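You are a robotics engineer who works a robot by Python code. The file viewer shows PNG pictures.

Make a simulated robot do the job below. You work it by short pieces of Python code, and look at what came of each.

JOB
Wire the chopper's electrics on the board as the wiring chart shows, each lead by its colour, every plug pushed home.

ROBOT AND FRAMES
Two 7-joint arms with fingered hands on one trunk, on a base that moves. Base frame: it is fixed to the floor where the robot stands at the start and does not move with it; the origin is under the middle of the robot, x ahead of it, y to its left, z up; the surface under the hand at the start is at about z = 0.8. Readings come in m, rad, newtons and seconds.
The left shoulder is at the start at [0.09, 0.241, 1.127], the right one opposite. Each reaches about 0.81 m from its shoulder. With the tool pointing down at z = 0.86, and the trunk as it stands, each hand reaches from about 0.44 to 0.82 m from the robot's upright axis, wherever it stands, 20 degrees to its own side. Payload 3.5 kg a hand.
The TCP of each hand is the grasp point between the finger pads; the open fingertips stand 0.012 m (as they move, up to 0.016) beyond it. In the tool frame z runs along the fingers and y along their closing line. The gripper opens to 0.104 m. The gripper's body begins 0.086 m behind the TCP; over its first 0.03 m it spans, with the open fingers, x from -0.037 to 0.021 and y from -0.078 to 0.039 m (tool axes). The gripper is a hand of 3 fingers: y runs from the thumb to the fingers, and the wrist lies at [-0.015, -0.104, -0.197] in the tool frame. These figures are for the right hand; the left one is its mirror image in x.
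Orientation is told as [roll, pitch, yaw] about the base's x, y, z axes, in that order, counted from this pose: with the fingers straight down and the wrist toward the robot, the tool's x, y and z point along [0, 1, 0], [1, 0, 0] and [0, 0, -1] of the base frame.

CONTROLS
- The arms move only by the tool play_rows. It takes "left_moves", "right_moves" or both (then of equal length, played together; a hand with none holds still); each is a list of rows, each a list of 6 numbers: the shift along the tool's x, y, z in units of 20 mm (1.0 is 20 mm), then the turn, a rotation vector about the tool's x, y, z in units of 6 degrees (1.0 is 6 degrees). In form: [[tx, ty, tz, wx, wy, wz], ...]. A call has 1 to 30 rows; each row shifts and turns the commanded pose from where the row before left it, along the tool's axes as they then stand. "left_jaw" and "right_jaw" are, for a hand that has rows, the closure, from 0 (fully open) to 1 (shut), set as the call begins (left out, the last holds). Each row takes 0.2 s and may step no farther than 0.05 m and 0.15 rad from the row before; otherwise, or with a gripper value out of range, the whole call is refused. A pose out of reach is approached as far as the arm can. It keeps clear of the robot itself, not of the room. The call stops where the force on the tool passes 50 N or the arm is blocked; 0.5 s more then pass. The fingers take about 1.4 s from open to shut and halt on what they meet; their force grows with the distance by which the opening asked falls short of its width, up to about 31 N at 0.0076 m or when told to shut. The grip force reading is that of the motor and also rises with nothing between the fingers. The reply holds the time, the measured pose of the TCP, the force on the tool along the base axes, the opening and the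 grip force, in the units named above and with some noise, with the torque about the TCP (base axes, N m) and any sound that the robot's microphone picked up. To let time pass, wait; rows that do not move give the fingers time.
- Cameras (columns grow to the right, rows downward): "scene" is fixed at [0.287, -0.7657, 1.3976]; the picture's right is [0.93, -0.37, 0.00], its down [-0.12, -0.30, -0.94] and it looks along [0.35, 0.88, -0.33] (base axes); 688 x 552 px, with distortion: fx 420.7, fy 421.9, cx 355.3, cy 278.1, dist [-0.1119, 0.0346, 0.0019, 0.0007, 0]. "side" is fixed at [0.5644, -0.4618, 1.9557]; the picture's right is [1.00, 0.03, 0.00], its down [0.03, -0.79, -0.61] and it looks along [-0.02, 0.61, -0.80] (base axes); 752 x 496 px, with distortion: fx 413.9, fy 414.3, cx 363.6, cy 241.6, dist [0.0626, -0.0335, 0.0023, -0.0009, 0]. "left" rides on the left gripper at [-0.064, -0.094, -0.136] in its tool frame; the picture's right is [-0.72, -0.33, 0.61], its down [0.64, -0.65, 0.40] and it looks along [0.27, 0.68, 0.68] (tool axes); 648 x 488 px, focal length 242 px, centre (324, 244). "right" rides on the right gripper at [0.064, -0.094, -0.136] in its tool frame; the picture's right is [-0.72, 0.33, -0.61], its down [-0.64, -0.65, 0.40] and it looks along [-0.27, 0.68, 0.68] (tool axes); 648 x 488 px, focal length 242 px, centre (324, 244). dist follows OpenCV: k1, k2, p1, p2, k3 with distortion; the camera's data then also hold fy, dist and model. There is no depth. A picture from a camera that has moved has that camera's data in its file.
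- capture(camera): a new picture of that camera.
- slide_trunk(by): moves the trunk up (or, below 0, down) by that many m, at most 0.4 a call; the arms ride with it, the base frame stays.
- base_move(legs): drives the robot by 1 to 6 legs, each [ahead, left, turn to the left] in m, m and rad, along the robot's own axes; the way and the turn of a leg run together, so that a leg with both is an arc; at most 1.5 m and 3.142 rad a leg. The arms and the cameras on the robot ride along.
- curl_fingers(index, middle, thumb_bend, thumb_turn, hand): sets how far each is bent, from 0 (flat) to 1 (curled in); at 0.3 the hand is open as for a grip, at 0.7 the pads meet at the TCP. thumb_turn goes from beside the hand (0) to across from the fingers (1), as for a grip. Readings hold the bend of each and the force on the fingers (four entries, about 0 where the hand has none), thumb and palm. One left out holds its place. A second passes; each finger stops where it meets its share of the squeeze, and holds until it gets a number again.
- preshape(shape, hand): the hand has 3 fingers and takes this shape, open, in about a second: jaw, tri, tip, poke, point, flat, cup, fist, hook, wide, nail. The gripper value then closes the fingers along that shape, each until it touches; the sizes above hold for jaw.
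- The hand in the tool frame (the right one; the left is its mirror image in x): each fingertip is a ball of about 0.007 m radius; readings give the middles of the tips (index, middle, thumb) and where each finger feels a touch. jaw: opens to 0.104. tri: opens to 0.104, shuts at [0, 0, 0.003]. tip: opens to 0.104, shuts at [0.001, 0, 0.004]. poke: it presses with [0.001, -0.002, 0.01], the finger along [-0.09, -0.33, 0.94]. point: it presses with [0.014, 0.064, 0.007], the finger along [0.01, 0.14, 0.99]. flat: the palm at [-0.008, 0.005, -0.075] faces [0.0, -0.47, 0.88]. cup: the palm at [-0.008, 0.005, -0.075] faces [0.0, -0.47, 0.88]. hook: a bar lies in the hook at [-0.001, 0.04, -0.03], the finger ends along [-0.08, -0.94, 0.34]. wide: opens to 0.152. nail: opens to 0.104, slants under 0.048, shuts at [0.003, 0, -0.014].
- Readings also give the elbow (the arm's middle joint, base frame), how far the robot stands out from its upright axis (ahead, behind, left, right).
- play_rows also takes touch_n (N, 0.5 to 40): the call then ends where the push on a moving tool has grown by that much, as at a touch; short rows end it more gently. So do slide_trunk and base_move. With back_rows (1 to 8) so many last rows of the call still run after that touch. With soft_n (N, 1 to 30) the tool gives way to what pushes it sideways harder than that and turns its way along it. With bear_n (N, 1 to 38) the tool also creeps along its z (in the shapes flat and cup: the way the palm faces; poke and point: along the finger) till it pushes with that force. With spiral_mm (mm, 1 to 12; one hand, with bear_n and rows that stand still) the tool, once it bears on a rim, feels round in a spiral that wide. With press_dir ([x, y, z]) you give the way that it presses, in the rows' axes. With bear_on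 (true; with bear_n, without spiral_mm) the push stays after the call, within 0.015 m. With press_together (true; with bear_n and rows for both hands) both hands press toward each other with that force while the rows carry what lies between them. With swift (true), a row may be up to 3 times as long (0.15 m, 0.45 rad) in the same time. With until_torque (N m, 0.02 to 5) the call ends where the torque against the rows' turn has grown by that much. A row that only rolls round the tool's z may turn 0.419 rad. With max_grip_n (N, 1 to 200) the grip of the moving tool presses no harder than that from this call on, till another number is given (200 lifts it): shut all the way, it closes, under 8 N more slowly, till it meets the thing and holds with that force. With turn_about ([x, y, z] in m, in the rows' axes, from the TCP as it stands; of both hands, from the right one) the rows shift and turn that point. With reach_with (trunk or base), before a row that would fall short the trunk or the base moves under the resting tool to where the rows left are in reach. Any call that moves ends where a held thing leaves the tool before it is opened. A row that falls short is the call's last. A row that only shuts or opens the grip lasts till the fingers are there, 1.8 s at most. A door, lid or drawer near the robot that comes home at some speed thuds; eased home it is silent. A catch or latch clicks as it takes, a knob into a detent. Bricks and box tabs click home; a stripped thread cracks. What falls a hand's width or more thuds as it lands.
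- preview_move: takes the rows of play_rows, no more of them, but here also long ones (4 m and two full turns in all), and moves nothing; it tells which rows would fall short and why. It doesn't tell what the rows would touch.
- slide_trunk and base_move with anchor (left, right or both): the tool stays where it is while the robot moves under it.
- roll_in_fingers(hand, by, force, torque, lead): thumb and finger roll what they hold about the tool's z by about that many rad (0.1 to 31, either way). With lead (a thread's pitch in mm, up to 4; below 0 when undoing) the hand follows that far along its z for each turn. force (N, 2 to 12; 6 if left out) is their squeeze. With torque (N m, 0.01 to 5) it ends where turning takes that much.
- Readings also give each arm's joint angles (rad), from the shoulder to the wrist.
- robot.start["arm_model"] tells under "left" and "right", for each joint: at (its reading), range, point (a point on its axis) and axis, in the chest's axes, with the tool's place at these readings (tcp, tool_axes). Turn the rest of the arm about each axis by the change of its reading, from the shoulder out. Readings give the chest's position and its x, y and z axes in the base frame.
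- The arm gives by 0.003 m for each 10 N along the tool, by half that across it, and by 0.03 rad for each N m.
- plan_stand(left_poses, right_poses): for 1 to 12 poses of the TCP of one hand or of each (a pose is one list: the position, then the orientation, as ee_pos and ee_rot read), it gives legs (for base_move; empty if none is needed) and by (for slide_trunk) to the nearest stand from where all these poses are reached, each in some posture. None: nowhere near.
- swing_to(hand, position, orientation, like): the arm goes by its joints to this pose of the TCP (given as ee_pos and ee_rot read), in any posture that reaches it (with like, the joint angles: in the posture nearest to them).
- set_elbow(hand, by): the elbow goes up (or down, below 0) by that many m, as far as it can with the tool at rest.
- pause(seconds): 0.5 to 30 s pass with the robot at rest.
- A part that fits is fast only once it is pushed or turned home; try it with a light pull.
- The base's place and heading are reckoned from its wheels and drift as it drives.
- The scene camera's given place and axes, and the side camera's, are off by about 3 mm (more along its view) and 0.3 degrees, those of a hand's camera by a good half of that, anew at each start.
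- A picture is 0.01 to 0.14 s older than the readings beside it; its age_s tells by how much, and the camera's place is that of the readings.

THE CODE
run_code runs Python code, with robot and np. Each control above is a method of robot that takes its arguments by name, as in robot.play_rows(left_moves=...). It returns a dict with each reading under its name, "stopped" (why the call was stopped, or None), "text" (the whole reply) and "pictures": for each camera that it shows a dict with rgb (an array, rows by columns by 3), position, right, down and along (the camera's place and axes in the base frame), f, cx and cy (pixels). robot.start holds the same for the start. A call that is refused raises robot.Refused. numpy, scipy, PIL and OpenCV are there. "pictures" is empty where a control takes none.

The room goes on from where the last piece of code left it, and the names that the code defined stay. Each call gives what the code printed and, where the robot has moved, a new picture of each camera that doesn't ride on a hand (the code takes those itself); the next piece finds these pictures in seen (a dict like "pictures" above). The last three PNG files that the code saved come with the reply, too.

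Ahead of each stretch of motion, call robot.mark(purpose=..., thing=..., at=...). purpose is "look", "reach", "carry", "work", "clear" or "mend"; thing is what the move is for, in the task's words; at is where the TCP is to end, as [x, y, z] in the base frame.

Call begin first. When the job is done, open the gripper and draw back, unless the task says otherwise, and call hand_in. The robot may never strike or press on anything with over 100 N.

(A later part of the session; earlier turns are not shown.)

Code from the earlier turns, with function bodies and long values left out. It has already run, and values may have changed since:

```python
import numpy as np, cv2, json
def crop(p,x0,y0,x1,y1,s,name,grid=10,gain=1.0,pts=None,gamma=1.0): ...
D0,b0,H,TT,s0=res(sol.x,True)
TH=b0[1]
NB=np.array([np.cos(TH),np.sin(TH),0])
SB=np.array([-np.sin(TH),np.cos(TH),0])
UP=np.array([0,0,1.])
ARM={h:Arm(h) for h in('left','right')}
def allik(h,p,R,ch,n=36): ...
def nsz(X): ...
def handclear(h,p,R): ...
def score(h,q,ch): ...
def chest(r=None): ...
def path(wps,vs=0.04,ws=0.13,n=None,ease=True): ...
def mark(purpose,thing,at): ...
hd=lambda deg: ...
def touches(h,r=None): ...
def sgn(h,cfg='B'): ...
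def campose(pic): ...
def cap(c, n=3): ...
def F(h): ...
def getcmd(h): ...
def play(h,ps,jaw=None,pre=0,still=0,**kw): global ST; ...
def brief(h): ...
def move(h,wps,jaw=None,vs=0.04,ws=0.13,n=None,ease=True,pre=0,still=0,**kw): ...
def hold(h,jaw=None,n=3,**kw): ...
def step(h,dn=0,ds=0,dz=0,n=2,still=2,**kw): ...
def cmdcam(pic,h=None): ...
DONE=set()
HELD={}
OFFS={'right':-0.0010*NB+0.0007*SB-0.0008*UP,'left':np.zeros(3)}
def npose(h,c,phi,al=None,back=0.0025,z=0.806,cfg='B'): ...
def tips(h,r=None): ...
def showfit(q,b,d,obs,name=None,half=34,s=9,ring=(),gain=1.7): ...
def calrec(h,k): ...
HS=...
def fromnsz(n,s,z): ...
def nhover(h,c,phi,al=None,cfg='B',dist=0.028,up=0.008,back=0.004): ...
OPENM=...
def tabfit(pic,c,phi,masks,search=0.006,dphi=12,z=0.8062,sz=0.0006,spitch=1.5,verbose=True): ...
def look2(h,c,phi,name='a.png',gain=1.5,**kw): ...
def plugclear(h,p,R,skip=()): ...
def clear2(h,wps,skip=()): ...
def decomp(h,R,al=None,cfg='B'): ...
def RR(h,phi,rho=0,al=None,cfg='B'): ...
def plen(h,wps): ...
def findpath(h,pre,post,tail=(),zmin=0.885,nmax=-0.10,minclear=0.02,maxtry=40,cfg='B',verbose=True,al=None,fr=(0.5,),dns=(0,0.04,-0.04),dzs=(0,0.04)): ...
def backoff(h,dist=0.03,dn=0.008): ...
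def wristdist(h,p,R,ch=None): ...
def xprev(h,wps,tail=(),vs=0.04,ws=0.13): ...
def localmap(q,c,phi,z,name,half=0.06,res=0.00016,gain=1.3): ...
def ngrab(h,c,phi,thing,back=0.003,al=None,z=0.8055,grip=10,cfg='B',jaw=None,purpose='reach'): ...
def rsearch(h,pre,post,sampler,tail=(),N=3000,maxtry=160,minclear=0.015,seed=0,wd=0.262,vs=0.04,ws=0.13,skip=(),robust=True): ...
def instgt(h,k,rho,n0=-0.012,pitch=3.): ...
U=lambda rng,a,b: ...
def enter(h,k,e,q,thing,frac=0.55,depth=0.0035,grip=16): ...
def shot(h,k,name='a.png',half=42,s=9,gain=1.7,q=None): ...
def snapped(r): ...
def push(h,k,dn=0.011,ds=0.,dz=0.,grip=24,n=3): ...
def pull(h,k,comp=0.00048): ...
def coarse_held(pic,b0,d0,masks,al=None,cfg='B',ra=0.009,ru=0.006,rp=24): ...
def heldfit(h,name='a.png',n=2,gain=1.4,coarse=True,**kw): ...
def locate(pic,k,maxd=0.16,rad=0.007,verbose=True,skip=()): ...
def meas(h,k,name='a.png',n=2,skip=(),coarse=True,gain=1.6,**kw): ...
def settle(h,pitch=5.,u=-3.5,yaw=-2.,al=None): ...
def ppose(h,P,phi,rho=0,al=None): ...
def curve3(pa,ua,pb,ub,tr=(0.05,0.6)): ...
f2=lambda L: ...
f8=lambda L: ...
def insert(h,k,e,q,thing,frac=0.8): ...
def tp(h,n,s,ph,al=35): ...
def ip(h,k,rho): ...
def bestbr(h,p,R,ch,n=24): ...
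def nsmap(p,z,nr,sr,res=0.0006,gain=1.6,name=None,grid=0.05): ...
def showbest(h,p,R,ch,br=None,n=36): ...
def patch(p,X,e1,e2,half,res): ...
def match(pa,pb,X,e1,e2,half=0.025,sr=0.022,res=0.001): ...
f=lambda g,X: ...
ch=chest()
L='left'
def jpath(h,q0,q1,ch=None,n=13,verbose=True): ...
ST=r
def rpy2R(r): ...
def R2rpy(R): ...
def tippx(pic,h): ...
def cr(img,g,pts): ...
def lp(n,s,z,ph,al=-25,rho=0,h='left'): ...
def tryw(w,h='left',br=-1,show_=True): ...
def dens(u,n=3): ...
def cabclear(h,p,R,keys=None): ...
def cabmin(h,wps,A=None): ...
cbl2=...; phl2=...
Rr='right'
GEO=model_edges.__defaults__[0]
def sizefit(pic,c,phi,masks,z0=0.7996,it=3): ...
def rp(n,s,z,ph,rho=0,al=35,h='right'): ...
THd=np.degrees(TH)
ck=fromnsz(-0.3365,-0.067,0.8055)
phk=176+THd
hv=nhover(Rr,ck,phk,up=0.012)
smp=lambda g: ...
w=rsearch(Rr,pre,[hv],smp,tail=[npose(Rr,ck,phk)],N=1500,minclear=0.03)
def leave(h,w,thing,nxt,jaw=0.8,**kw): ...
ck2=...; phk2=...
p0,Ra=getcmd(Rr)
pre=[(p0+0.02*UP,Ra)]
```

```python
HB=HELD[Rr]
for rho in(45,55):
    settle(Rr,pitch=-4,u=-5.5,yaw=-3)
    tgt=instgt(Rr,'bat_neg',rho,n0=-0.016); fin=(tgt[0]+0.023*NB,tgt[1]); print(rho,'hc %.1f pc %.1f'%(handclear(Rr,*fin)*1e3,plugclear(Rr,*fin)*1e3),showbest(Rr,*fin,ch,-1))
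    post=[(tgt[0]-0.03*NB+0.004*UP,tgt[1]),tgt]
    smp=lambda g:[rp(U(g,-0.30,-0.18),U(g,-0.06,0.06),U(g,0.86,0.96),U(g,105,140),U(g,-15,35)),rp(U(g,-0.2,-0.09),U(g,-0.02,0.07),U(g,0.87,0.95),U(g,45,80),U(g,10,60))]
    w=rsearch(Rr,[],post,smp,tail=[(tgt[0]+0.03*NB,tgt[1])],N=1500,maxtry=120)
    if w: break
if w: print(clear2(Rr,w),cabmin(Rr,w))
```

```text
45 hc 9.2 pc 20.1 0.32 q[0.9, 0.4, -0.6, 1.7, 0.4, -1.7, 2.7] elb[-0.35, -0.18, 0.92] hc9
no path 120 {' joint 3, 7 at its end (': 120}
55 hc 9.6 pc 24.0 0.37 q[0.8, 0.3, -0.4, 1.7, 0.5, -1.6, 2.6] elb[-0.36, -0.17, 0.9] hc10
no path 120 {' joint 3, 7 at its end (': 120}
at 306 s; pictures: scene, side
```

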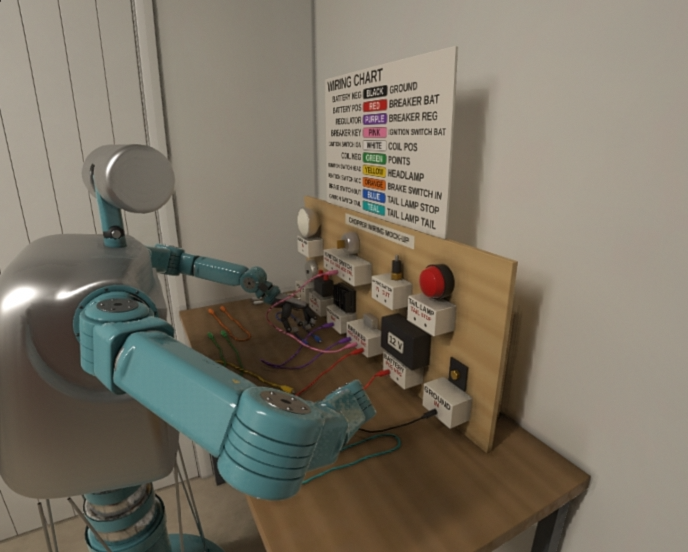

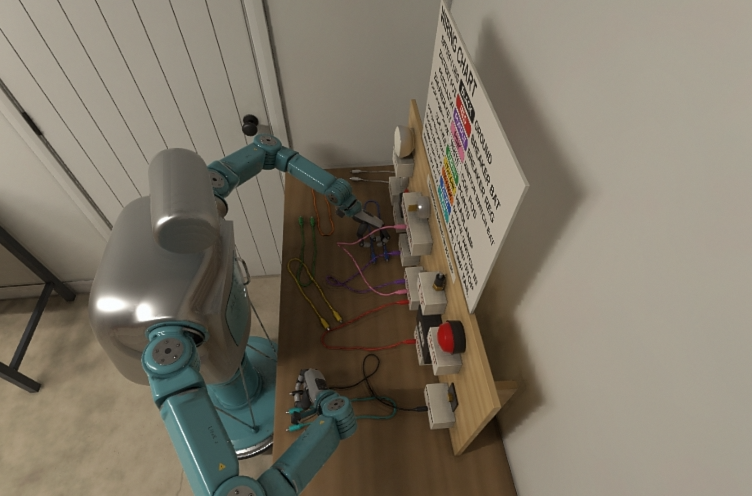

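```python
def fkw(h,q,ch=None):
    ch=ch or chest(); p,R,_,_=ARM[h].fk(np.array(q)); return ch[0]+ch[1]@p,ch[1]@R
def bestq(h,x,br,n=48,near=None):
    s=[(score(h,q_,ch)-(0 if near is None else 0.15*np.abs(q_-near).sum()),q_) for q_,e_,_ in allik(h,*x,ch,n) if np.sign(q_[5])==br]; return max(s,key=lambda t:t[0])[1]
q0=np.array(ST['right_joint angles']); q1=bestq(Rr,post[0],-1); print(q0,q1.round(2))
o=jpath(Rr,q0,q1)
for t in np.linspace(0,1,9): print(np.round(decomp(Rr,fkw(Rr,q0+t*(q1-q0))[1])-np.array([THd,0])),end=' ')
```

```text
[ 1.59   1.162 -1.918  1.939 -0.874  1.087  2.246] [ 1.92  0.79 -2.11  1.99  0.96 -0.86 -2.69]
[[-0.335 -0.069  0.819  0.027  0.112  0.227  0.158]
 [-0.299 -0.028  0.827  0.028  0.117  0.224  0.174]
 [-0.257  0.007  0.84   0.036  0.121  0.22   0.196]
 [-0.211  0.034  0.857  0.051  0.126  0.217  0.219]
 [-0.165  0.049  0.875  0.069  0.131  0.213  0.242]
 [-0.123  0.054  0.891  0.072  0.136  0.209  0.264]
 [-0.087  0.05   0.903  0.079  0.14   0.205  0.273]
 [-0.06   0.041  0.911  0.055  0.138  0.201  0.269]
 [-0.041  0.031  0.912  0.04   0.136  0.197  0.265]
 [-0.032  0.021  0.908  0.034  0.135  0.193  0.262]
 [-0.033  0.013  0.897  0.035  0.135  0.189  0.258]
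 [-0.043  0.006  0.88   0.043  0.134  0.185  0.254]
 [-0.064 -0.003  0.86   0.036  0.134  0.18   0.251]]
[-184.    0.] [-181.  -22.] [170. -41.] [135. -77.] [ -4. 145.] [-24. 122.] [-29. 103.] [-23.  81.] [-5. 55.]
at 306 s; pictures: none, as the robot has not moved
```

```python
q1=bestq(Rr,post[0],-1,near=np.array([0.9,0.4,-0.5,1.7,0.5,-1.6,2.6])); print(q1.round(2),score(Rr,q1,ch))
o=jpath(Rr,q0,q1)
for t in np.linspace(0,1,9): print(np.round(decomp(Rr,fkw(Rr,q0+t*(q1-q0))[1])-np.array([THd,0])),end=' ')
print()
for lift in(0.0,0.04,0.07):
    w=[(fkw(Rr,q0+t*(q1-q0))[0]+lift*np.sin(np.pi*t)*UP,fkw(Rr,q0+t*(q1-q0))[1]) for t in np.linspace(0,1,9)[1:-1]]+post
    print(lift,xprev(Rr,w,[(tgt[0]+0.03*NB,tgt[1])]),min(c[0] for c in clear2(Rr,w)))
```

```text
[ 0.68  0.45 -0.47  1.99  0.52 -1.67  2.76] 0.2448403655695559
[[-3.350e-01 -6.900e-02  8.190e-01  2.700e-02  1.120e-01  2.270e-01
   1.580e-01]
 [-2.910e-01  1.000e-03  8.410e-01  4.300e-02  1.180e-01  2.200e-01
   1.840e-01]
 [-2.460e-01  6.000e-02  8.750e-01  7.100e-02  1.240e-01  2.130e-01
   1.800e-01]
 [-2.000e-01  1.040e-01  9.160e-01  1.070e-01  1.310e-01  2.050e-01
   1.800e-01]
 [-1.530e-01  1.300e-01  9.570e-01  1.020e-01  1.380e-01  1.980e-01
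   1.930e-01]
 [-1.080e-01  1.380e-01  9.910e-01  6.400e-02  1.360e-01  1.900e-01
   2.120e-01]
 [-6.600e-02  1.300e-01  1.013e+00  2.700e-02  1.350e-01  1.810e-01
   2.340e-01]
 [-3.100e-02  1.100e-01  1.019e+00 -3.000e-03  1.280e-01  1.730e-01
   2.500e-01]
 [-7.000e-03  8.400e-02  1.007e+00 -3.000e-03  1.100e-01  1.640e-01
   2.480e-01]
 [ 3.000e-03  5.600e-02  9.800e-01 -2.200e-02  9.100e-02  1.550e-01
   2.470e-01]
 [-3.000e-03  3.100e-02  9.420e-01 -8.000e-03  7.300e-02  1.450e-01
   2.470e-01]
 [-2.600e-02  1.100e-02  9.000e-01  2.100e-02  5.600e-02  1.350e-01
   2.480e-01]
 [-6.400e-02 -3.000e-03  8.600e-01  3.600e-02  3.900e-02  1.250e-01
   2.510e-01]]
[-184.    0.] [158. -14.] [140. -26.] [121. -30.] [ 98. -22.] [64.  2.] [27. 32.] [ 5. 48.] [-5. 55.] 
0.0 (True, 'every row is in reach', 29) -19
0.04 (True, 'every row is in reach', 29) -20
0.07 (True, 'every row is in reach', 29) -20
at 306 s; pictures: scene, side
```

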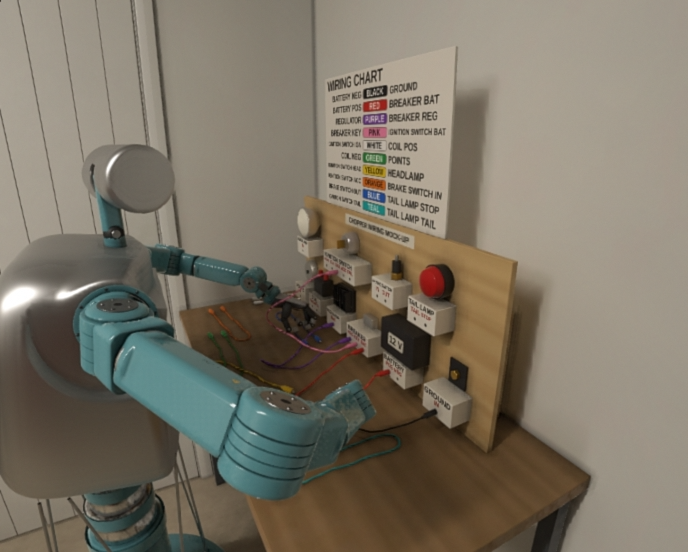

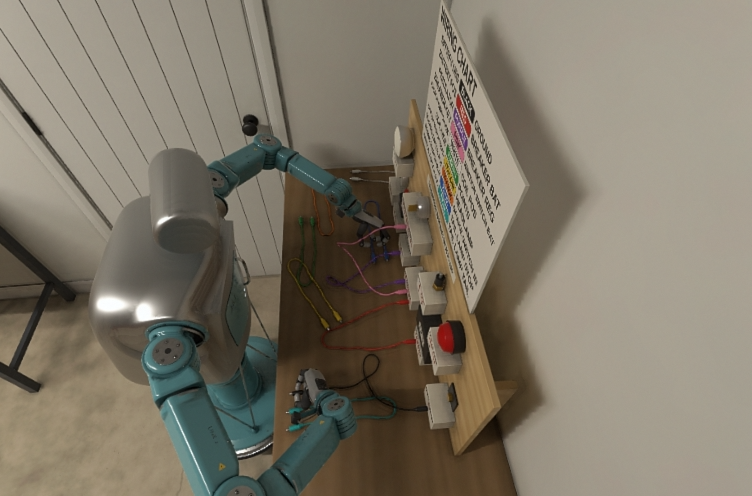

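```python
def smp(g):
    out=[]
    for t,(n_,s_,z_) in((0.28,(-0.25,0.03,0.89)),(0.5,(-0.17,0.07,0.93)),(0.7,(-0.11,0.05,0.92))):
        R_=fkw(Rr,q0+(t+U(g,-0.04,0.04))*(q1-q0))[1]; out.append((fromnsz(n_+U(g,-0.02,0.02),s_+U(g,-0.03,0.03),z_+U(g,-0.03,0.03)),R_))
    return out
w=rsearch(Rr,[],post,smp,tail=[(tgt[0]+0.03*NB,tgt[1])],N=300,maxtry=120,minclear=0.02)
if w:
    print(clear2(Rr,w),cabmin(Rr,w))
    if cabmin(Rr,w)>15:
        mark('carry','black lead',tgt[0]); move(Rr,w,max_grip_n=10); print(ST['right_joint angles'],nsz(np.array(ST['right_elbow'])))
        e,q,o=meas(Rr,'bat_neg',gain=1.5)
        ps_=cap('side'); nsmap(ps_,0.805,(-0.42,0.08),(-0.35,0.25),res=0.0006,gain=1.7,name='b.png')
```

```text
try 1 rows 29 [([-0.261, 0.005, 0.869], [147.0, -25.0]), ([-0.175, 0.054, 0.9], [111.0, -25.0]), ([-0.09, 0.035, 0.892], [59.0, 12.0])]
[(25, 99), (28, 99), (33, 99), (40, 99), (46, 99), (51, 99), (56, 99), (59, 99), (65, 99), (70, 99), (75, 99), (69, 99), (63, 99), (55, 99), (52, 99), (52, 85), (52, 72), (55, 59), (58, 48), (62, 43), (60, 41), (61, 40), (59, 42), (55, 45), (51, 49), (48, 53), (45, 55), (40, 50), (36, 43), (32, 30), (30, 24)] 152
t 312.2 right pos [0.6635, -0.0108, 0.8536] F(n,s,z) [-0.4  1.4  0.3] w 0.0056 gf 4.6 touch [[-0.2, 5.1, -8.6], None, [0.7, -7.7, -7.1]] []
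[0.661, 0.201, -0.262, 1.848, 0.337, -1.721, 2.48] [[-0.3836399  -0.13812368  0.8781    ]]
holes {'bat_neg': [0.0, -0.0]} true-cmd [-1.   2.2 -0.9]
ball [18.  -1.3  5.7] yaw 1.5 (prior -1.3) pitch -4.9 lever 23.9 u -5.9 dy 0.2 n 49 mad 0.18 
ball-hole [-15.9   0.7  -1.9] axis s,z deg [-1.6 -4.4]
at 312 s; pictures: scene, side, a.png, b.png
```

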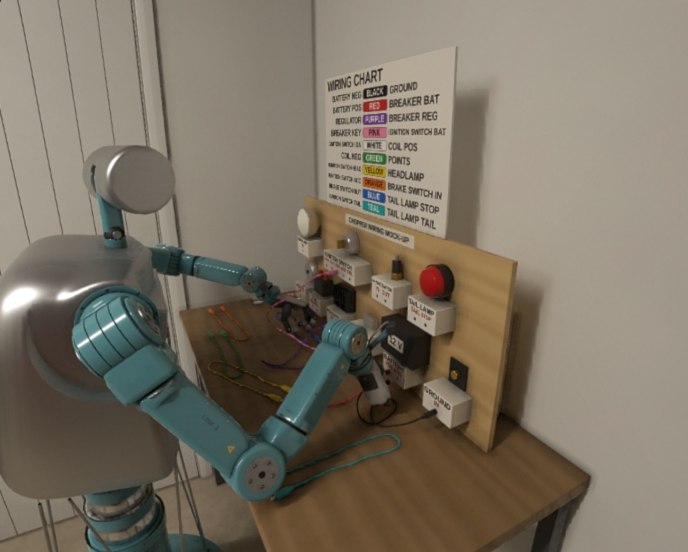

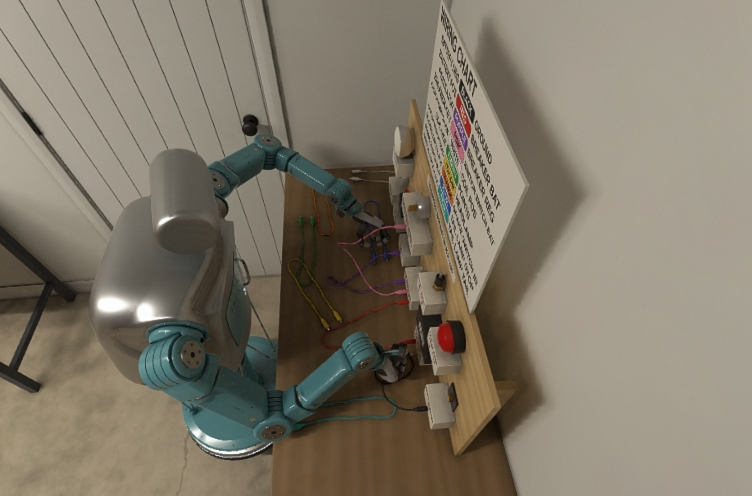

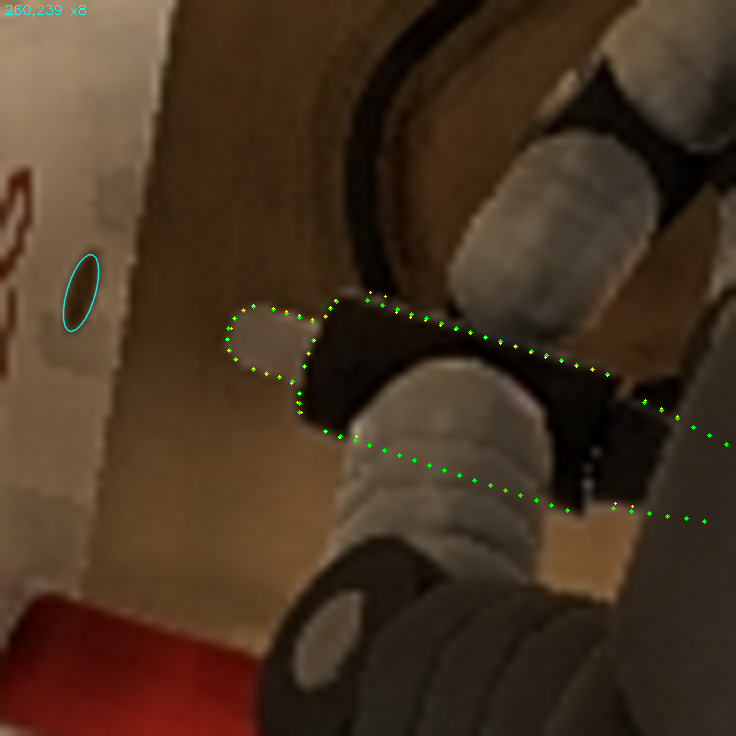

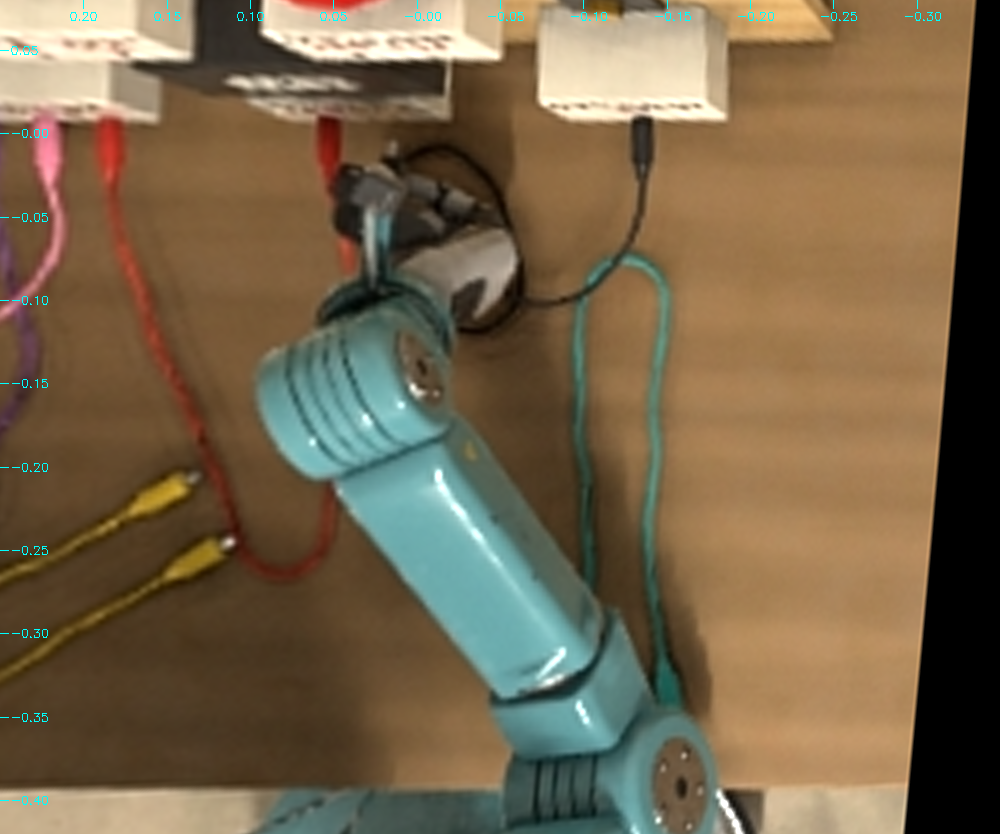

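```python
ok=insert(Rr,'bat_neg',e,q,'black lead'); print(ok,DONE,ST['right_joint angles'],nsz(np.array(ST['right_elbow'])))
```

```text
clear 9.1 25.2 every row is in reach
t 313.7 right pos [0.681, -0.0099, 0.8534] F(n,s,z) [-2.8  0.2  0.8] w 0.0047 gf 8.4 touch [[-0.5, 5.3, -7.7], None, [0.7, -8.2, -7.3]] []
   ff [6.4, 0.0, 0.1, 0.0, 6.8, 0.1]
t 315.1 right pos [0.6925, -0.0083, 0.8555] F(n,s,z) [-14.1  -0.2   3.9] w 0.0039 gf 30.0 touch [[-0.1, 4.3, -7.0], None, [1.2, -7.6, -7.1]] ['heard: snap']
{'h': 'right', 'k': 'bat_neg', 'cmd': array([-5. , -6.5,  4.8]), 'meas': array([-11.1,  -7. ,   4.5]), 'F': array([-14.1,  -0.2,   3.9])}
t 316.0 right pos [0.6884, -0.0097, 0.8562] F(n,s,z) [-0.4 -2.   0.9] w 0.0031 gf 11.2 touch None []
{'h': 'right', 'k': 'bat_neg', 'cmd': array([-13.7, -10.3,   8.1]), 'meas': array([-15.3, -10.5,   7.7]), 'F': array([-0.4, -2. ,  0.9])}
held False
False {'k_bat', 'bat_pos', 'k_reg', 'i_bat', 'ground', 'k_key', 'reg'} [0.693, 0.213, -0.271, 1.773, 0.339, -1.613, 2.443] [[-0.37631454 -0.14350876  0.8836    ]]
at 316 s; pictures: scene, side, a.png
```

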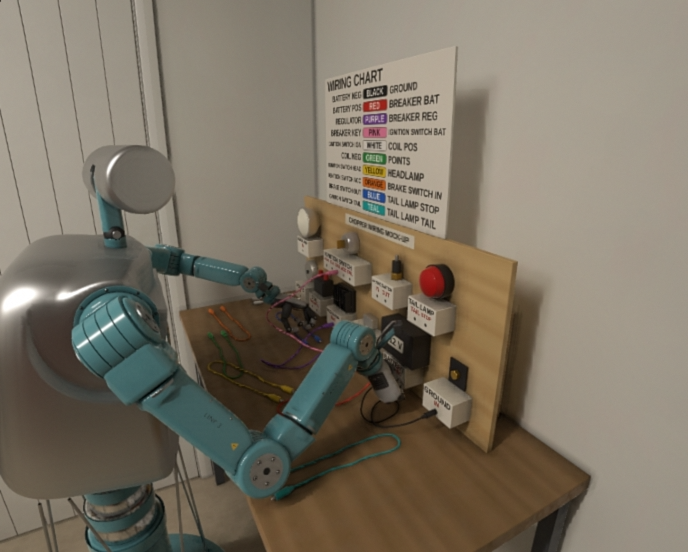

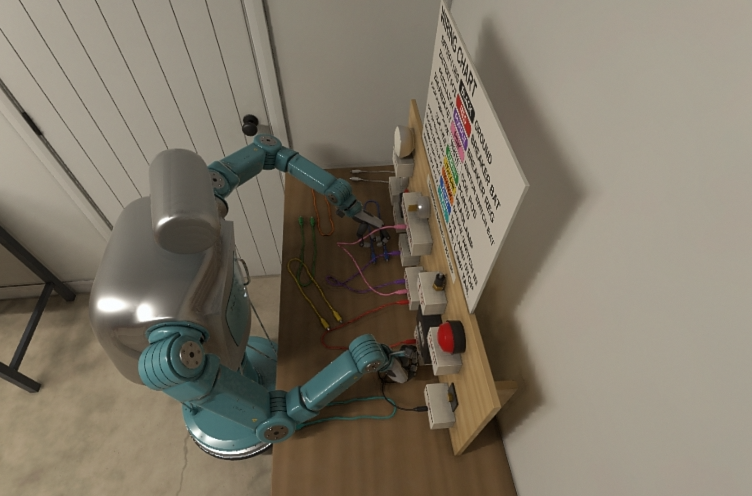

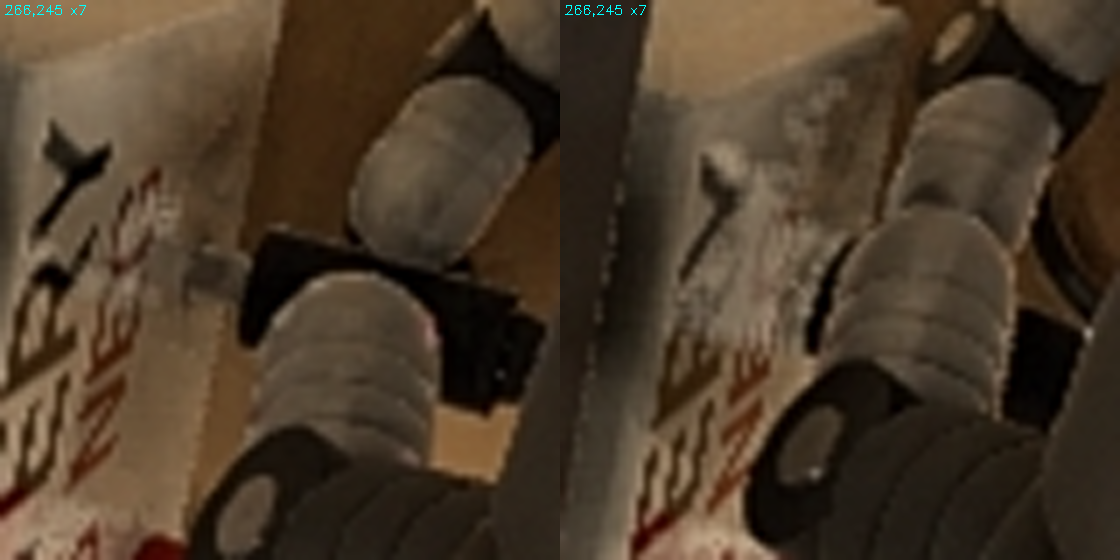

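```python
def retest(h,k,thing,n=-0.0165,jaw=0.82,u=-0.002):
    p,R=getcmd(h); d=R.T@NB; s=sgn(h,'B'); un=np.cross(d,[0,1.,0]); un*=np.sign(un[2]*-1); un/=np.linalg.norm(un)
    P0=np.array([s*0.003,-0.0005,-0.015])+u*un; tg=(H[k]+n*NB-OFFS[h]-R@P0,R)
    print('shift',((nsz(tg[0])-nsz(p))[0]*1e3).round(1),'clear',handclear(h,*tg),plugclear(h,*tg,skip=(k,)))
    mark('mend',thing,tg[0]); move(h,[tg],jaw=jaw,pre=2,n=2,ease=False,max_grip_n=12); hold(h,1.0,3,max_grip_n=12)
    f0=F(h); mark('work',thing,tg[0]-0.003*NB); step(h,dn=0.00048*(f0[0]-4),n=2,still=0,max_grip_n=12); calrec(h,k)
    if F(h)[0]>1.5 and touches(h) is not None: DONE.add(k)
    return k in DONE
print(retest(Rr,'bat_neg','black lead')); shot(Rr,'bat_neg','a.png')
```

```text
shift [-0.1  5.6 -2.5] clear 0.00783806709307492 0.020174509849171907
t 317.9 right pos [0.687, -0.0036, 0.8545] F(n,s,z) [-0.3 -1.9  0.3] w 0.0189 gf 0.0 touch [None, [-13.0, 0.7, -24.8], None] []
t 319.6 right pos [0.6865, -0.0023, 0.8533] F(n,s,z) [-0.  -3.  -0.5] w 0.0076 gf 10.8 touch [[2.1, 5.0, -10.1], None, [2.4, -6.4, -12.7]] []
t 320.4 right pos [0.6874, -0.003, 0.8534] F(n,s,z) [ 4.4 -2.   0.1] w 0.0066 gf 12.2 touch [[4.0, 4.9, -8.7], None, [3.0, -7.0, -12.3]] []
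{'h': 'right', 'k': 'bat_neg', 'cmd': array([-15.6,  -1.9,   3.1]), 'meas': array([-16. ,  -1.6,   1. ]), 'F': array([ 4.4, -2. ,  0.1])}
True
at 320 s; pictures: scene, side, a.png
```

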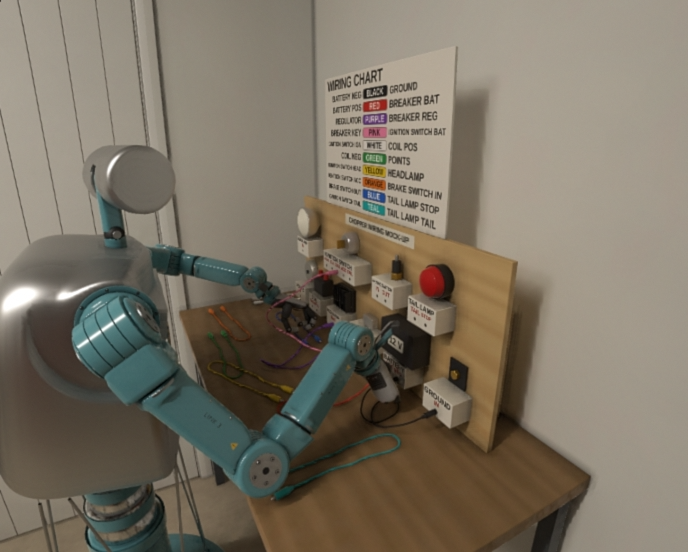

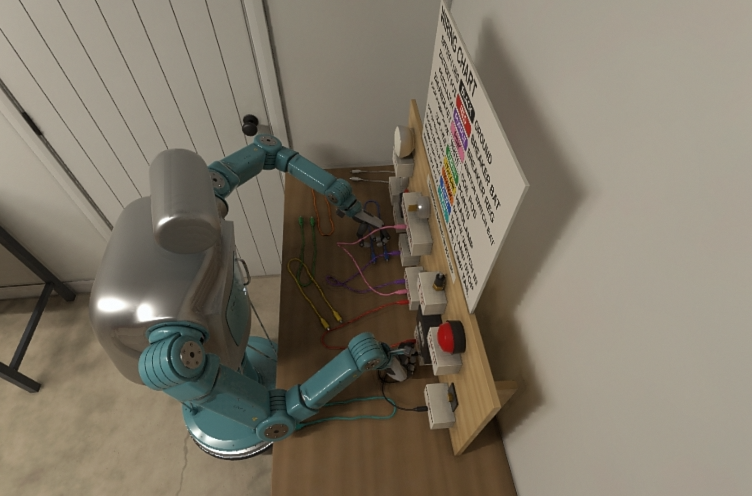

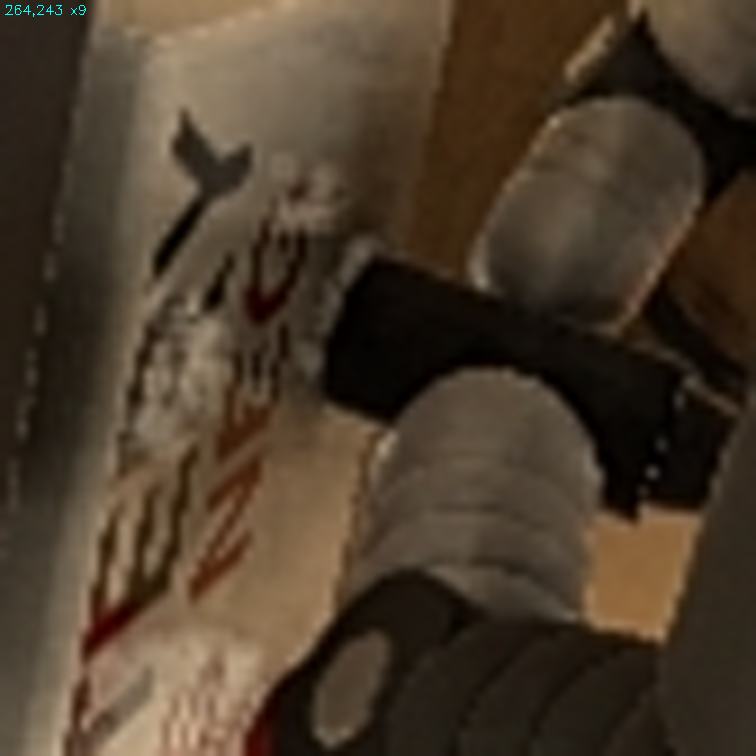

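```python
park=rp(-0.30,-0.27,0.93,175,0); qa=np.array(ST['right_joint angles']); qb=bestq(Rr,park,1,near=np.array([1.6,1.1,-1.9,1.9,-0.85,1.1,2.2])); print(qb.round(2),score(Rr,qb,ch))
pre=[backoff(Rr,0.035,0.012)]
def smp(g):
    out=[]
    for t,(n_,s_,z_) in((0.3,(-0.12,-0.02,0.93)),(0.52,(-0.17,-0.06,0.95)),(0.75,(-0.24,-0.16,0.95))):
        R_=fkw(Rr,qa+(t+U(g,-0.05,0.05))*(qb-qa))[1]; out.append((fromnsz(n_+U(g,-0.03,0.03),s_+U(g,-0.04,0.05),z_+U(g,-0.03,0.04)),R_))
    return out
# the tail proves the wrist is back in the posture that turns on toward the board
tl=[rp(-0.27,-0.1,0.9,-150,0),rp(-0.2,-0.1,0.95,-80,20),rp(-0.12,-0.1,1.0,-20,40),rp(-0.03,-0.098,1.03,0,45)]
w=rsearch(Rr,pre,[park],smp,tail=tl,N=300,maxtry=120,minclear=0.03,skip=('bat_neg',))
if w:
    print(clear2(Rr,w,skip=('bat_neg',))); leave(Rr,w,'black lead',None)
    ps_=cap('side'); nsmap(ps_,0.805,(-0.42,0.08),(-0.35,0.25),res=0.0006,gain=1.7,name='b.png')
    GEO['RB']=0.0066; pic=cap(L,3); q=cmdcam(pic); q['position']=q['position']+np.array([0,0,0.0005])
    cbl3,phl3,(b_,d_),ob_=tabfit(q,cbl2+0.0055*hd(phl2),phl2,[OPENM[L]],search=0.002); x=sizefit(q,cbl3,phl3,[OPENM[L]]); p_,R_=campose(q); showfit(q,R_.T@(b_-p_),R_.T@d_,ob_,'a.png',half=55,s=7,gain=1.8)
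```

```text
[ 1.89  1.4  -1.93  1.49 -0.78  1.77  1.94] 0.2400357067077925
try 1 rows 26 [([-0.137, -0.053, 0.911], [53.0, 4.0]), ([-0.178, -0.079, 0.92], [115.0, -46.0]), ([-0.211, -0.178, 0.923], [144.0, -35.0])]
[(9, 20), (21, 29), (44, 51), (53, 66), (59, 70), (65, 73), (70, 77), (74, 82), (79, 87), (83, 92), (86, 97), (72, 99), (63, 99), (57, 99), (52, 99), (49, 99), (47, 99), (47, 99), (49, 99), (53, 99), (68, 99), (84, 99), (100, 99), (104, 99), (106, 99), (109, 99), (112, 99), (115, 99), (118, 99), (120, 99), (122, 99), (123, 99), (124, 99), (124, 99)]
t 329.4 right pos [0.4216, -0.3076, 0.9157] F(n,s,z) [ 0.3 -0.8 -0.2] w 0.02 gf 0.0 touch None []
[0.782, 1.292, -0.539, 1.473, -1.005, 1.99, 2.108]
plug [0.5709 0.3414 0.8062] phi -81.1 pitch -0.0 n 56 mad 0.36
RB 6.81 pin 6.51 [-0.084   0.3562  0.    ] phi -88.7 55 0.22
at 329 s; pictures: scene, side, b.png, a.png
```

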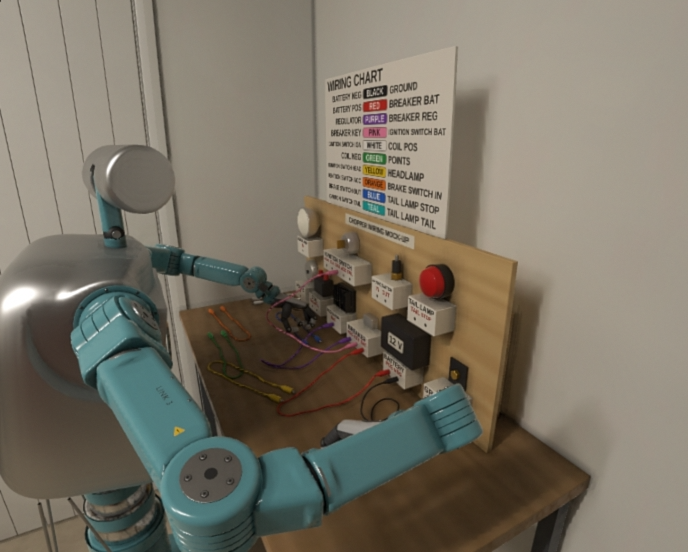

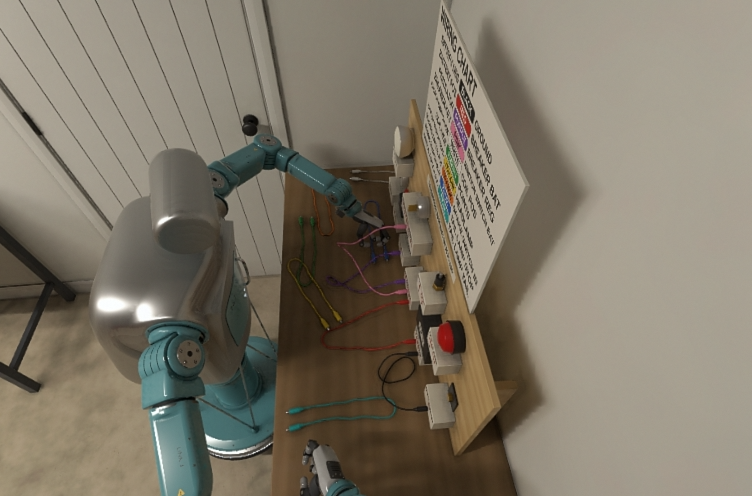

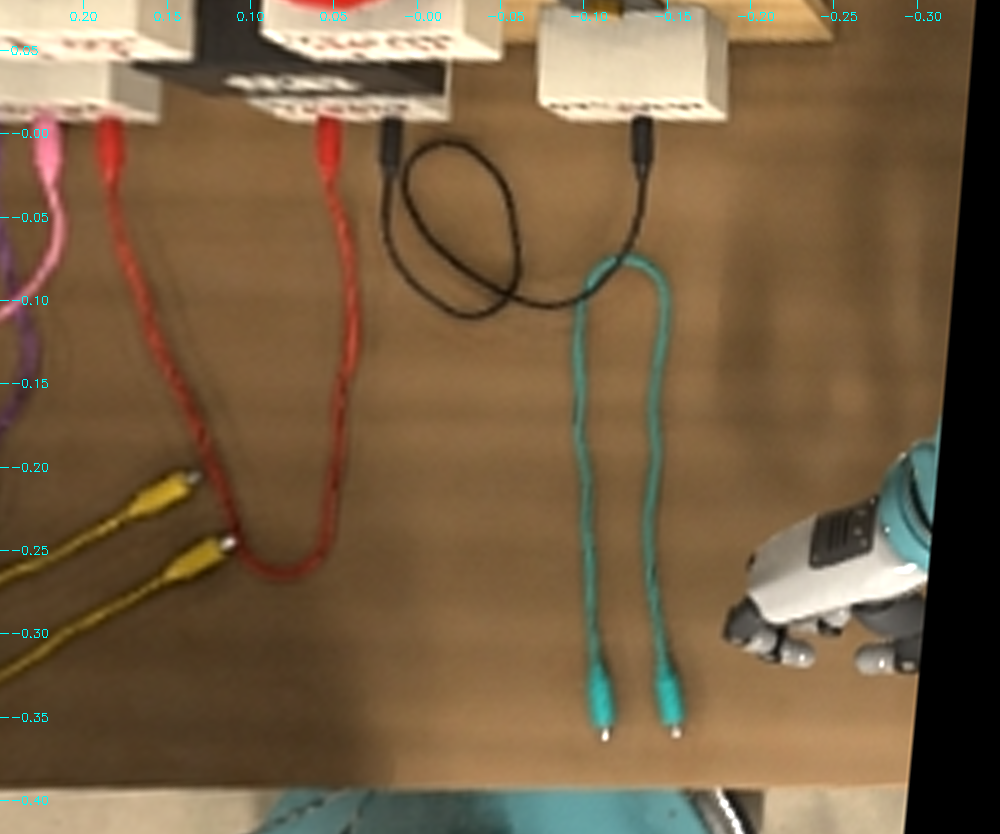

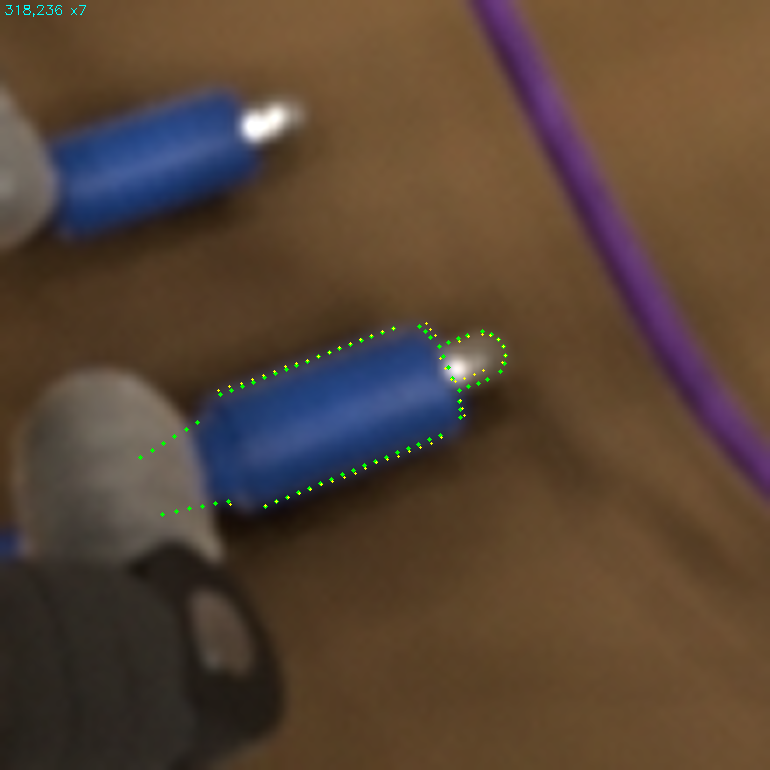

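```python
GEO['RB']=0.0068
c_=np.r_[x[:2],0.8064]-0.001*NB; ph_=np.degrees(x[2])
r=ngrab(L,c_,ph_,'blue lead',back=0.003,z=0.8048)
heldfit(L,gain=2.0); print(ST['left_joint angles'])
```

```text
t 331.1 left pos [0.5716, 0.3385, 0.795] F(n,s,z) [-0.2  0.6  5.8] w 0.0223 gf 0.0 touch [[3.2, 20.9, -8.7], [11.7, 1.1, -24.4], [2.5, -21.5, -8.5]] []
   ff [0.9, 2.2, 0.0, 0.0, 1.7, 0.0] pinch z 0.8073
t 332.7 left pos [0.5723, 0.3394, 0.7941] F(n,s,z) [1.4 0.8 4.1] w 0.0094 gf 9.4 touch [[-1.5, 7.2, -12.5], None, [-1.2, -9.6, -14.4]] []
   ff [9.3, 0.1, 0.1, 0.1, 8.3, 0.0] tips [[-3.5, 9.5, -13.7], [-2.8, -13.0, -16.3]]
ball [-24.5  -2.3  -2.4] yaw -1.6 (prior -2.6) pitch 5.6 lever 24.4 u -0.3 dy 0.1 n 43 mad 0.17 
[0.993, 1.025, -1.19, 1.794, 0.969, -0.518, 1.075]
at 333 s; pictures: scene, side, a.png
```

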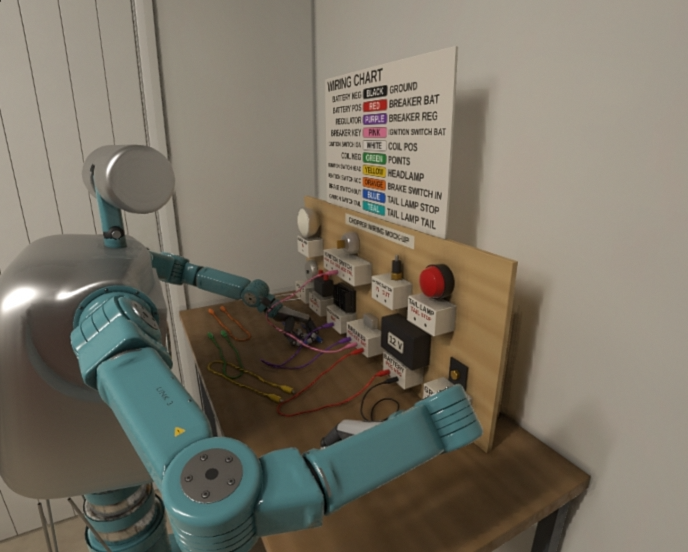

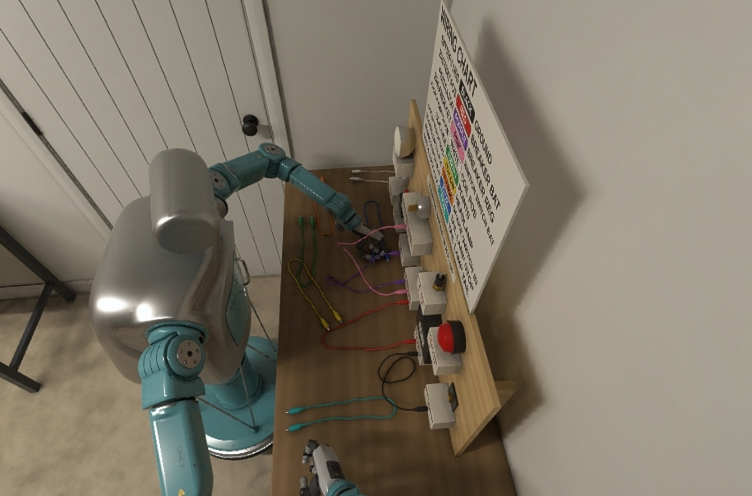

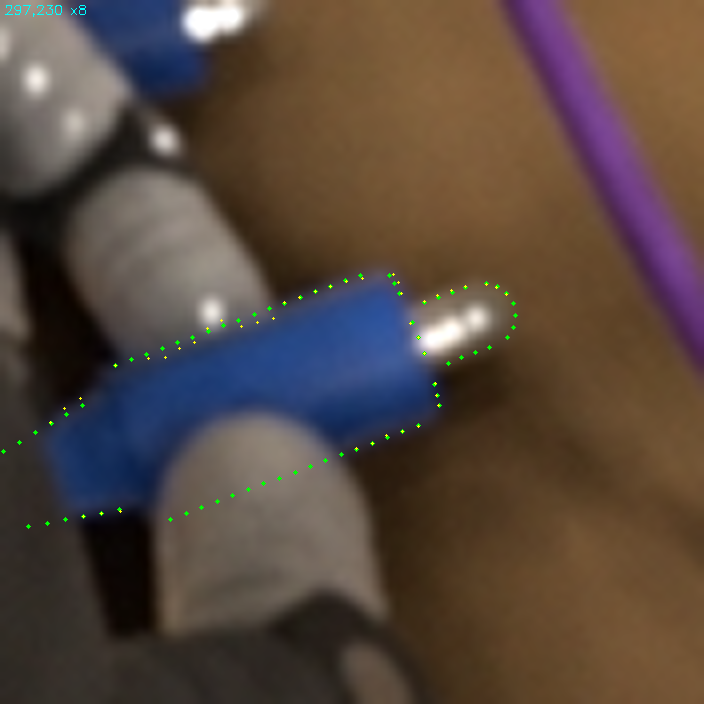

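```python
settle(L,pitch=6,u=-3.5,yaw=2); HELD[L]
def scan(h,x,ch,cond,n=48):
    s=[(score(h,q_,ch),q_) for q_,e_,_ in allik(h,*x,ch,n) if cond(q_)]
    if not s: return 'none'
    s=max(s,key=lambda t:t[0]); return '%.2f %s'%(s[0],s[1].round(2).tolist())
for dz in(0,0.08,0.16,-0.06):
    ch2=(ch[0]+[0,0,dz],ch[1])
    for rho in(0,15,30,45,60,75,90):
        x=instgt(L,'b_out',rho,n0=0.0); print(dz,rho,scan(L,x,ch2,lambda q:q[5]<0 and q[6]>0),'|',scan(L,x,ch2,lambda q:q[5]<0 and q[6]<0), '| hc %.0f'%(handclear(L,*instgt(L,'b_out',rho,n0=0.007))*1e3))
```

```text
0 0 none | none | hc 8
0 15 none | none | hc 8
0 30 0.10 [1.79, -0.3, -1.24, 0.89, 0.92, -1.8, 2.88] | none | hc 8
0 45 0.15 [1.51, -0.25, -0.84, 1.15, 0.58, -1.85, 2.85] | none | hc 8
0 60 0.16 [1.31, -0.24, -0.61, 1.34, 0.47, -1.79, 2.81] | none | hc 9
0 75 0.16 [1.14, -0.25, -0.47, 1.47, 0.47, -1.67, 2.79] | 0.10 [2.07, 0.18, -1.87, 1.47, 1.59, -0.7, -2.9] | hc 11
0 90 0.18 [1.01, -0.22, -0.4, 1.56, 0.58, -1.49, 2.79] | 0.28 [2.13, 0.22, -2.07, 1.56, 1.57, -0.27, -2.73] | hc 11
0.08 0 none | none | hc 8
0.08 15 none | none | hc 8
0.08 30 0.10 [1.53, -0.3, -1.14, 0.96, 0.62, -1.78, 2.86] | none | hc 8
0.08 45 0.15 [1.29, -0.25, -0.82, 1.2, 0.39, -1.77, 2.8] | none | hc 8
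0.08 60 0.20 [1.13, -0.2, -0.68, 1.36, 0.4, -1.65, 2.79] | 0.09 [2.06, 0.01, -2.05, 1.36, 1.59, -0.76, -2.91] | hc 9
0.08 75 0.19 [1.02, -0.14, -0.61, 1.47, 0.51, -1.48, 2.81] | 0.26 [2.14, 0.04, -2.25, 1.47, 1.6, -0.33, -2.74] | hc 11
0.08 90 0.22 [0.89, -0.11, -0.52, 1.52, 0.63, -1.28, 2.76] | 0.48 [1.88, 0.24, -2.0, 1.52, 1.15, -0.29, -2.52] | hc 11
0.16 0 none | none | hc 8
0.16 15 none | none | hc 8
0.16 30 0.10 [1.39, -0.3, -1.2, 0.91, 0.54, -1.64, 2.88] | none | hc 8
0.16 45 0.17 [1.15, -0.23, -0.87, 1.15, 0.31, -1.61, 2.79] | 0.02 [1.92, -0.17, -2.12, 1.15, 1.53, -0.94, -2.98] | hc 8
0.16 60 0.18 [0.99, -0.18, -0.71, 1.31, 0.33, -1.48, 2.75] | 0.20 [2.02, -0.12, -2.31, 1.31, 1.6, -0.52, -2.81] | hc 9
0.16 75 0.20 [0.93, -0.06, -0.73, 1.39, 0.54, -1.25, 2.81] | 0.37 [1.89, 0.06, -2.19, 1.39, 1.24, -0.36, -2.58] | hc 11
0.16 90 0.27 [0.82, -0.04, -0.63, 1.4, 0.69, -1.04, 2.7] | 0.53 [1.7, 0.19, -2.04, 1.4, 0.85, -0.21, -2.34] | hc 11
-0.06 0 none | none | hc 8
-0.06 15 none | none | hc 8
-0.06 30 0.05 [1.96, -0.34, -1.24, 0.75, 1.04, -1.81, 2.81] | none | hc 8
-0.06 45 0.14 [1.7, -0.25, -0.86, 1.05, 0.73, -1.87, 2.86] | none | hc 8
-0.06 60 0.12 [1.5, -0.22, -0.65, 1.26, 0.63, -1.82, 2.88] | none | hc 9
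-0.06 75 0.17 [2.53, -0.03, -2.37, 1.42, 2.62, -0.41, 2.83] | 0.02 [2.01, 0.2, -1.59, 1.42, 1.55, -0.95, -2.98] | hc 11
-0.06 90 0.14 [1.15, -0.25, -0.37, 1.54, 0.61, -1.59, 2.86] | 0.13 [1.98, 0.3, -1.67, 1.54, 1.54, -0.63, -2.87] | hc 11
at 333 s; pictures: none, as the robot has not moved
```

```python
def lq(n,s,z,ph,rho=0,al=35): return ppose(L,fromnsz(n,s,z),ph+np.degrees(TH),rho,np.radians(al))
p0,Ra=getcmd(L); pre=[(p0+0.014*UP+0.006*SB,Ra),lq(-0.10,0.43,0.87,-90,0)]
tgt=instgt(L,'b_out',60,n0=-0.016)
post=[lq(-0.19,0.0,1.32,-30,55)]
tail=[lq(-0.17,0.01,1.2,-20,58),lq(-0.10,0.045,1.06,0,60),tgt,(tgt[0]+0.03*NB,tgt[1])]
smp=lambda g:[lq(U(g,-0.18,-0.13),U(g,0.49,0.53),U(g,1.05,1.15),U(g,-95,-60),U(g,5,50),U(g,25,50)),lq(U(g,-0.22,-0.17),U(g,0.44,0.50),U(g,1.34,1.38),U(g,-80,-30),U(g,30,80),U(g,25,60)),lq(U(g,-0.23,-0.19),U(g,0.2,0.3),U(g,1.38,1.40),U(g,-60,-20),U(g,40,80),U(g,25,55))]
w=rsearch(L,pre,post,smp,tail=tail,N=800,maxtry=200,minclear=0.03,vs=0.04)
if w: print(clear2(L,w),cabmin(L,w))
```

```text
try 1 rows 26 [([-0.149, 0.493, 1.085], [-72.0, 12.0]), ([-0.178, 0.437, 1.337], [-44.0, 44.0]), ([-0.191, 0.267, 1.373], [-17.0, 49.0])]
[(0, 35), (14, 32), (34, 49), (48, 80), (57, 99), (76, 99), (78, 99), (84, 99), (90, 99), (96, 99), (102, 99), (107, 99), (113, 99), (128, 99), (149, 99), (175, 99), (197, 99), (205, 99), (214, 99), (221, 99), (227, 99), (231, 99), (230, 99), (229, 99), (227, 99), (224, 99), (221, 99), (217, 99), (214, 99), (212, 99)] 13
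at 333 s; pictures: scene, side
```

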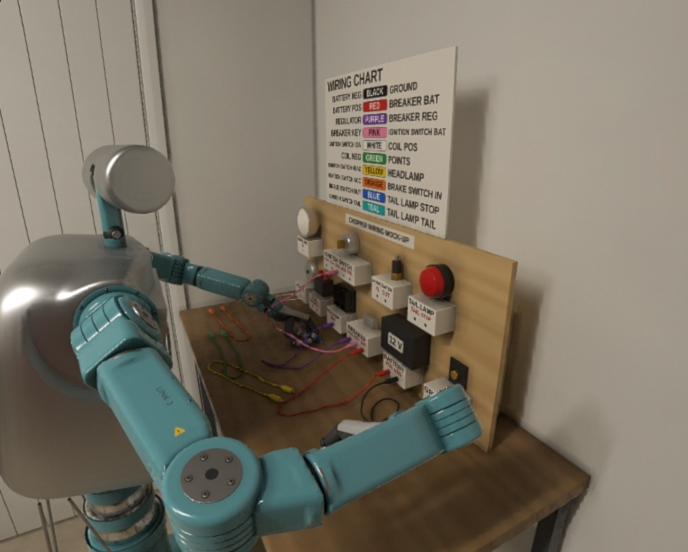

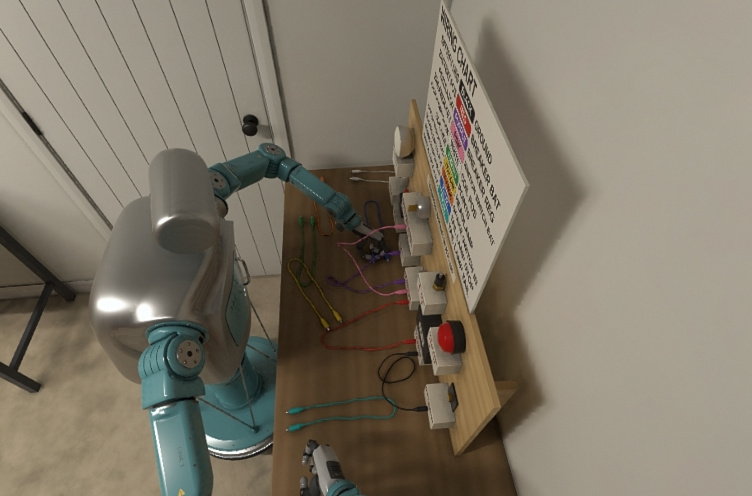

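```python
wA=w[:3]+[(w[3][0]+0.025*UP+0.02*SB-0.01*NB,w[3][1])]; wB=w[4:]
ok=xprev(L,wA,wB+tail); print(ok)
if ok[0]:
    mark('carry','blue lead',tgt[0]); move(L,wA,max_grip_n=10,vs=0.037); print(ST['left_joint angles'])
    ps_=cap('side'); pc_=cap('scene'); pic=cap(L,2)
    crop(ps_,230,40,430,320,4,'a.png',gain=1.7,grid=20); crop(pc_,150,110,380,380,4,'b.png',gain=1.7,grid=20); heldfit(L,name='c.png')
```

```text
(True, 'every row is in reach', 18)
t 337.5 left pos [0.4541, 0.4288, 1.363] F(n,s,z) [-0.6  0.6 -0.6] w 0.0074 gf 4.6 touch [[-3.0, 5.1, -13.2], None, [-3.3, -6.5, -14.4]] []
[2.663, 0.876, -1.477, 1.065, 2.128, -2.009, 1.656]
ball [-25.8  -0.4  -7.2] yaw 1.1 (prior -1.8) pitch 28.5 lever 23.0 u -4.1 dy 0.4 n 54 mad 0.29
at 341 s; pictures: scene, side, a.png, b.png, c.png
```

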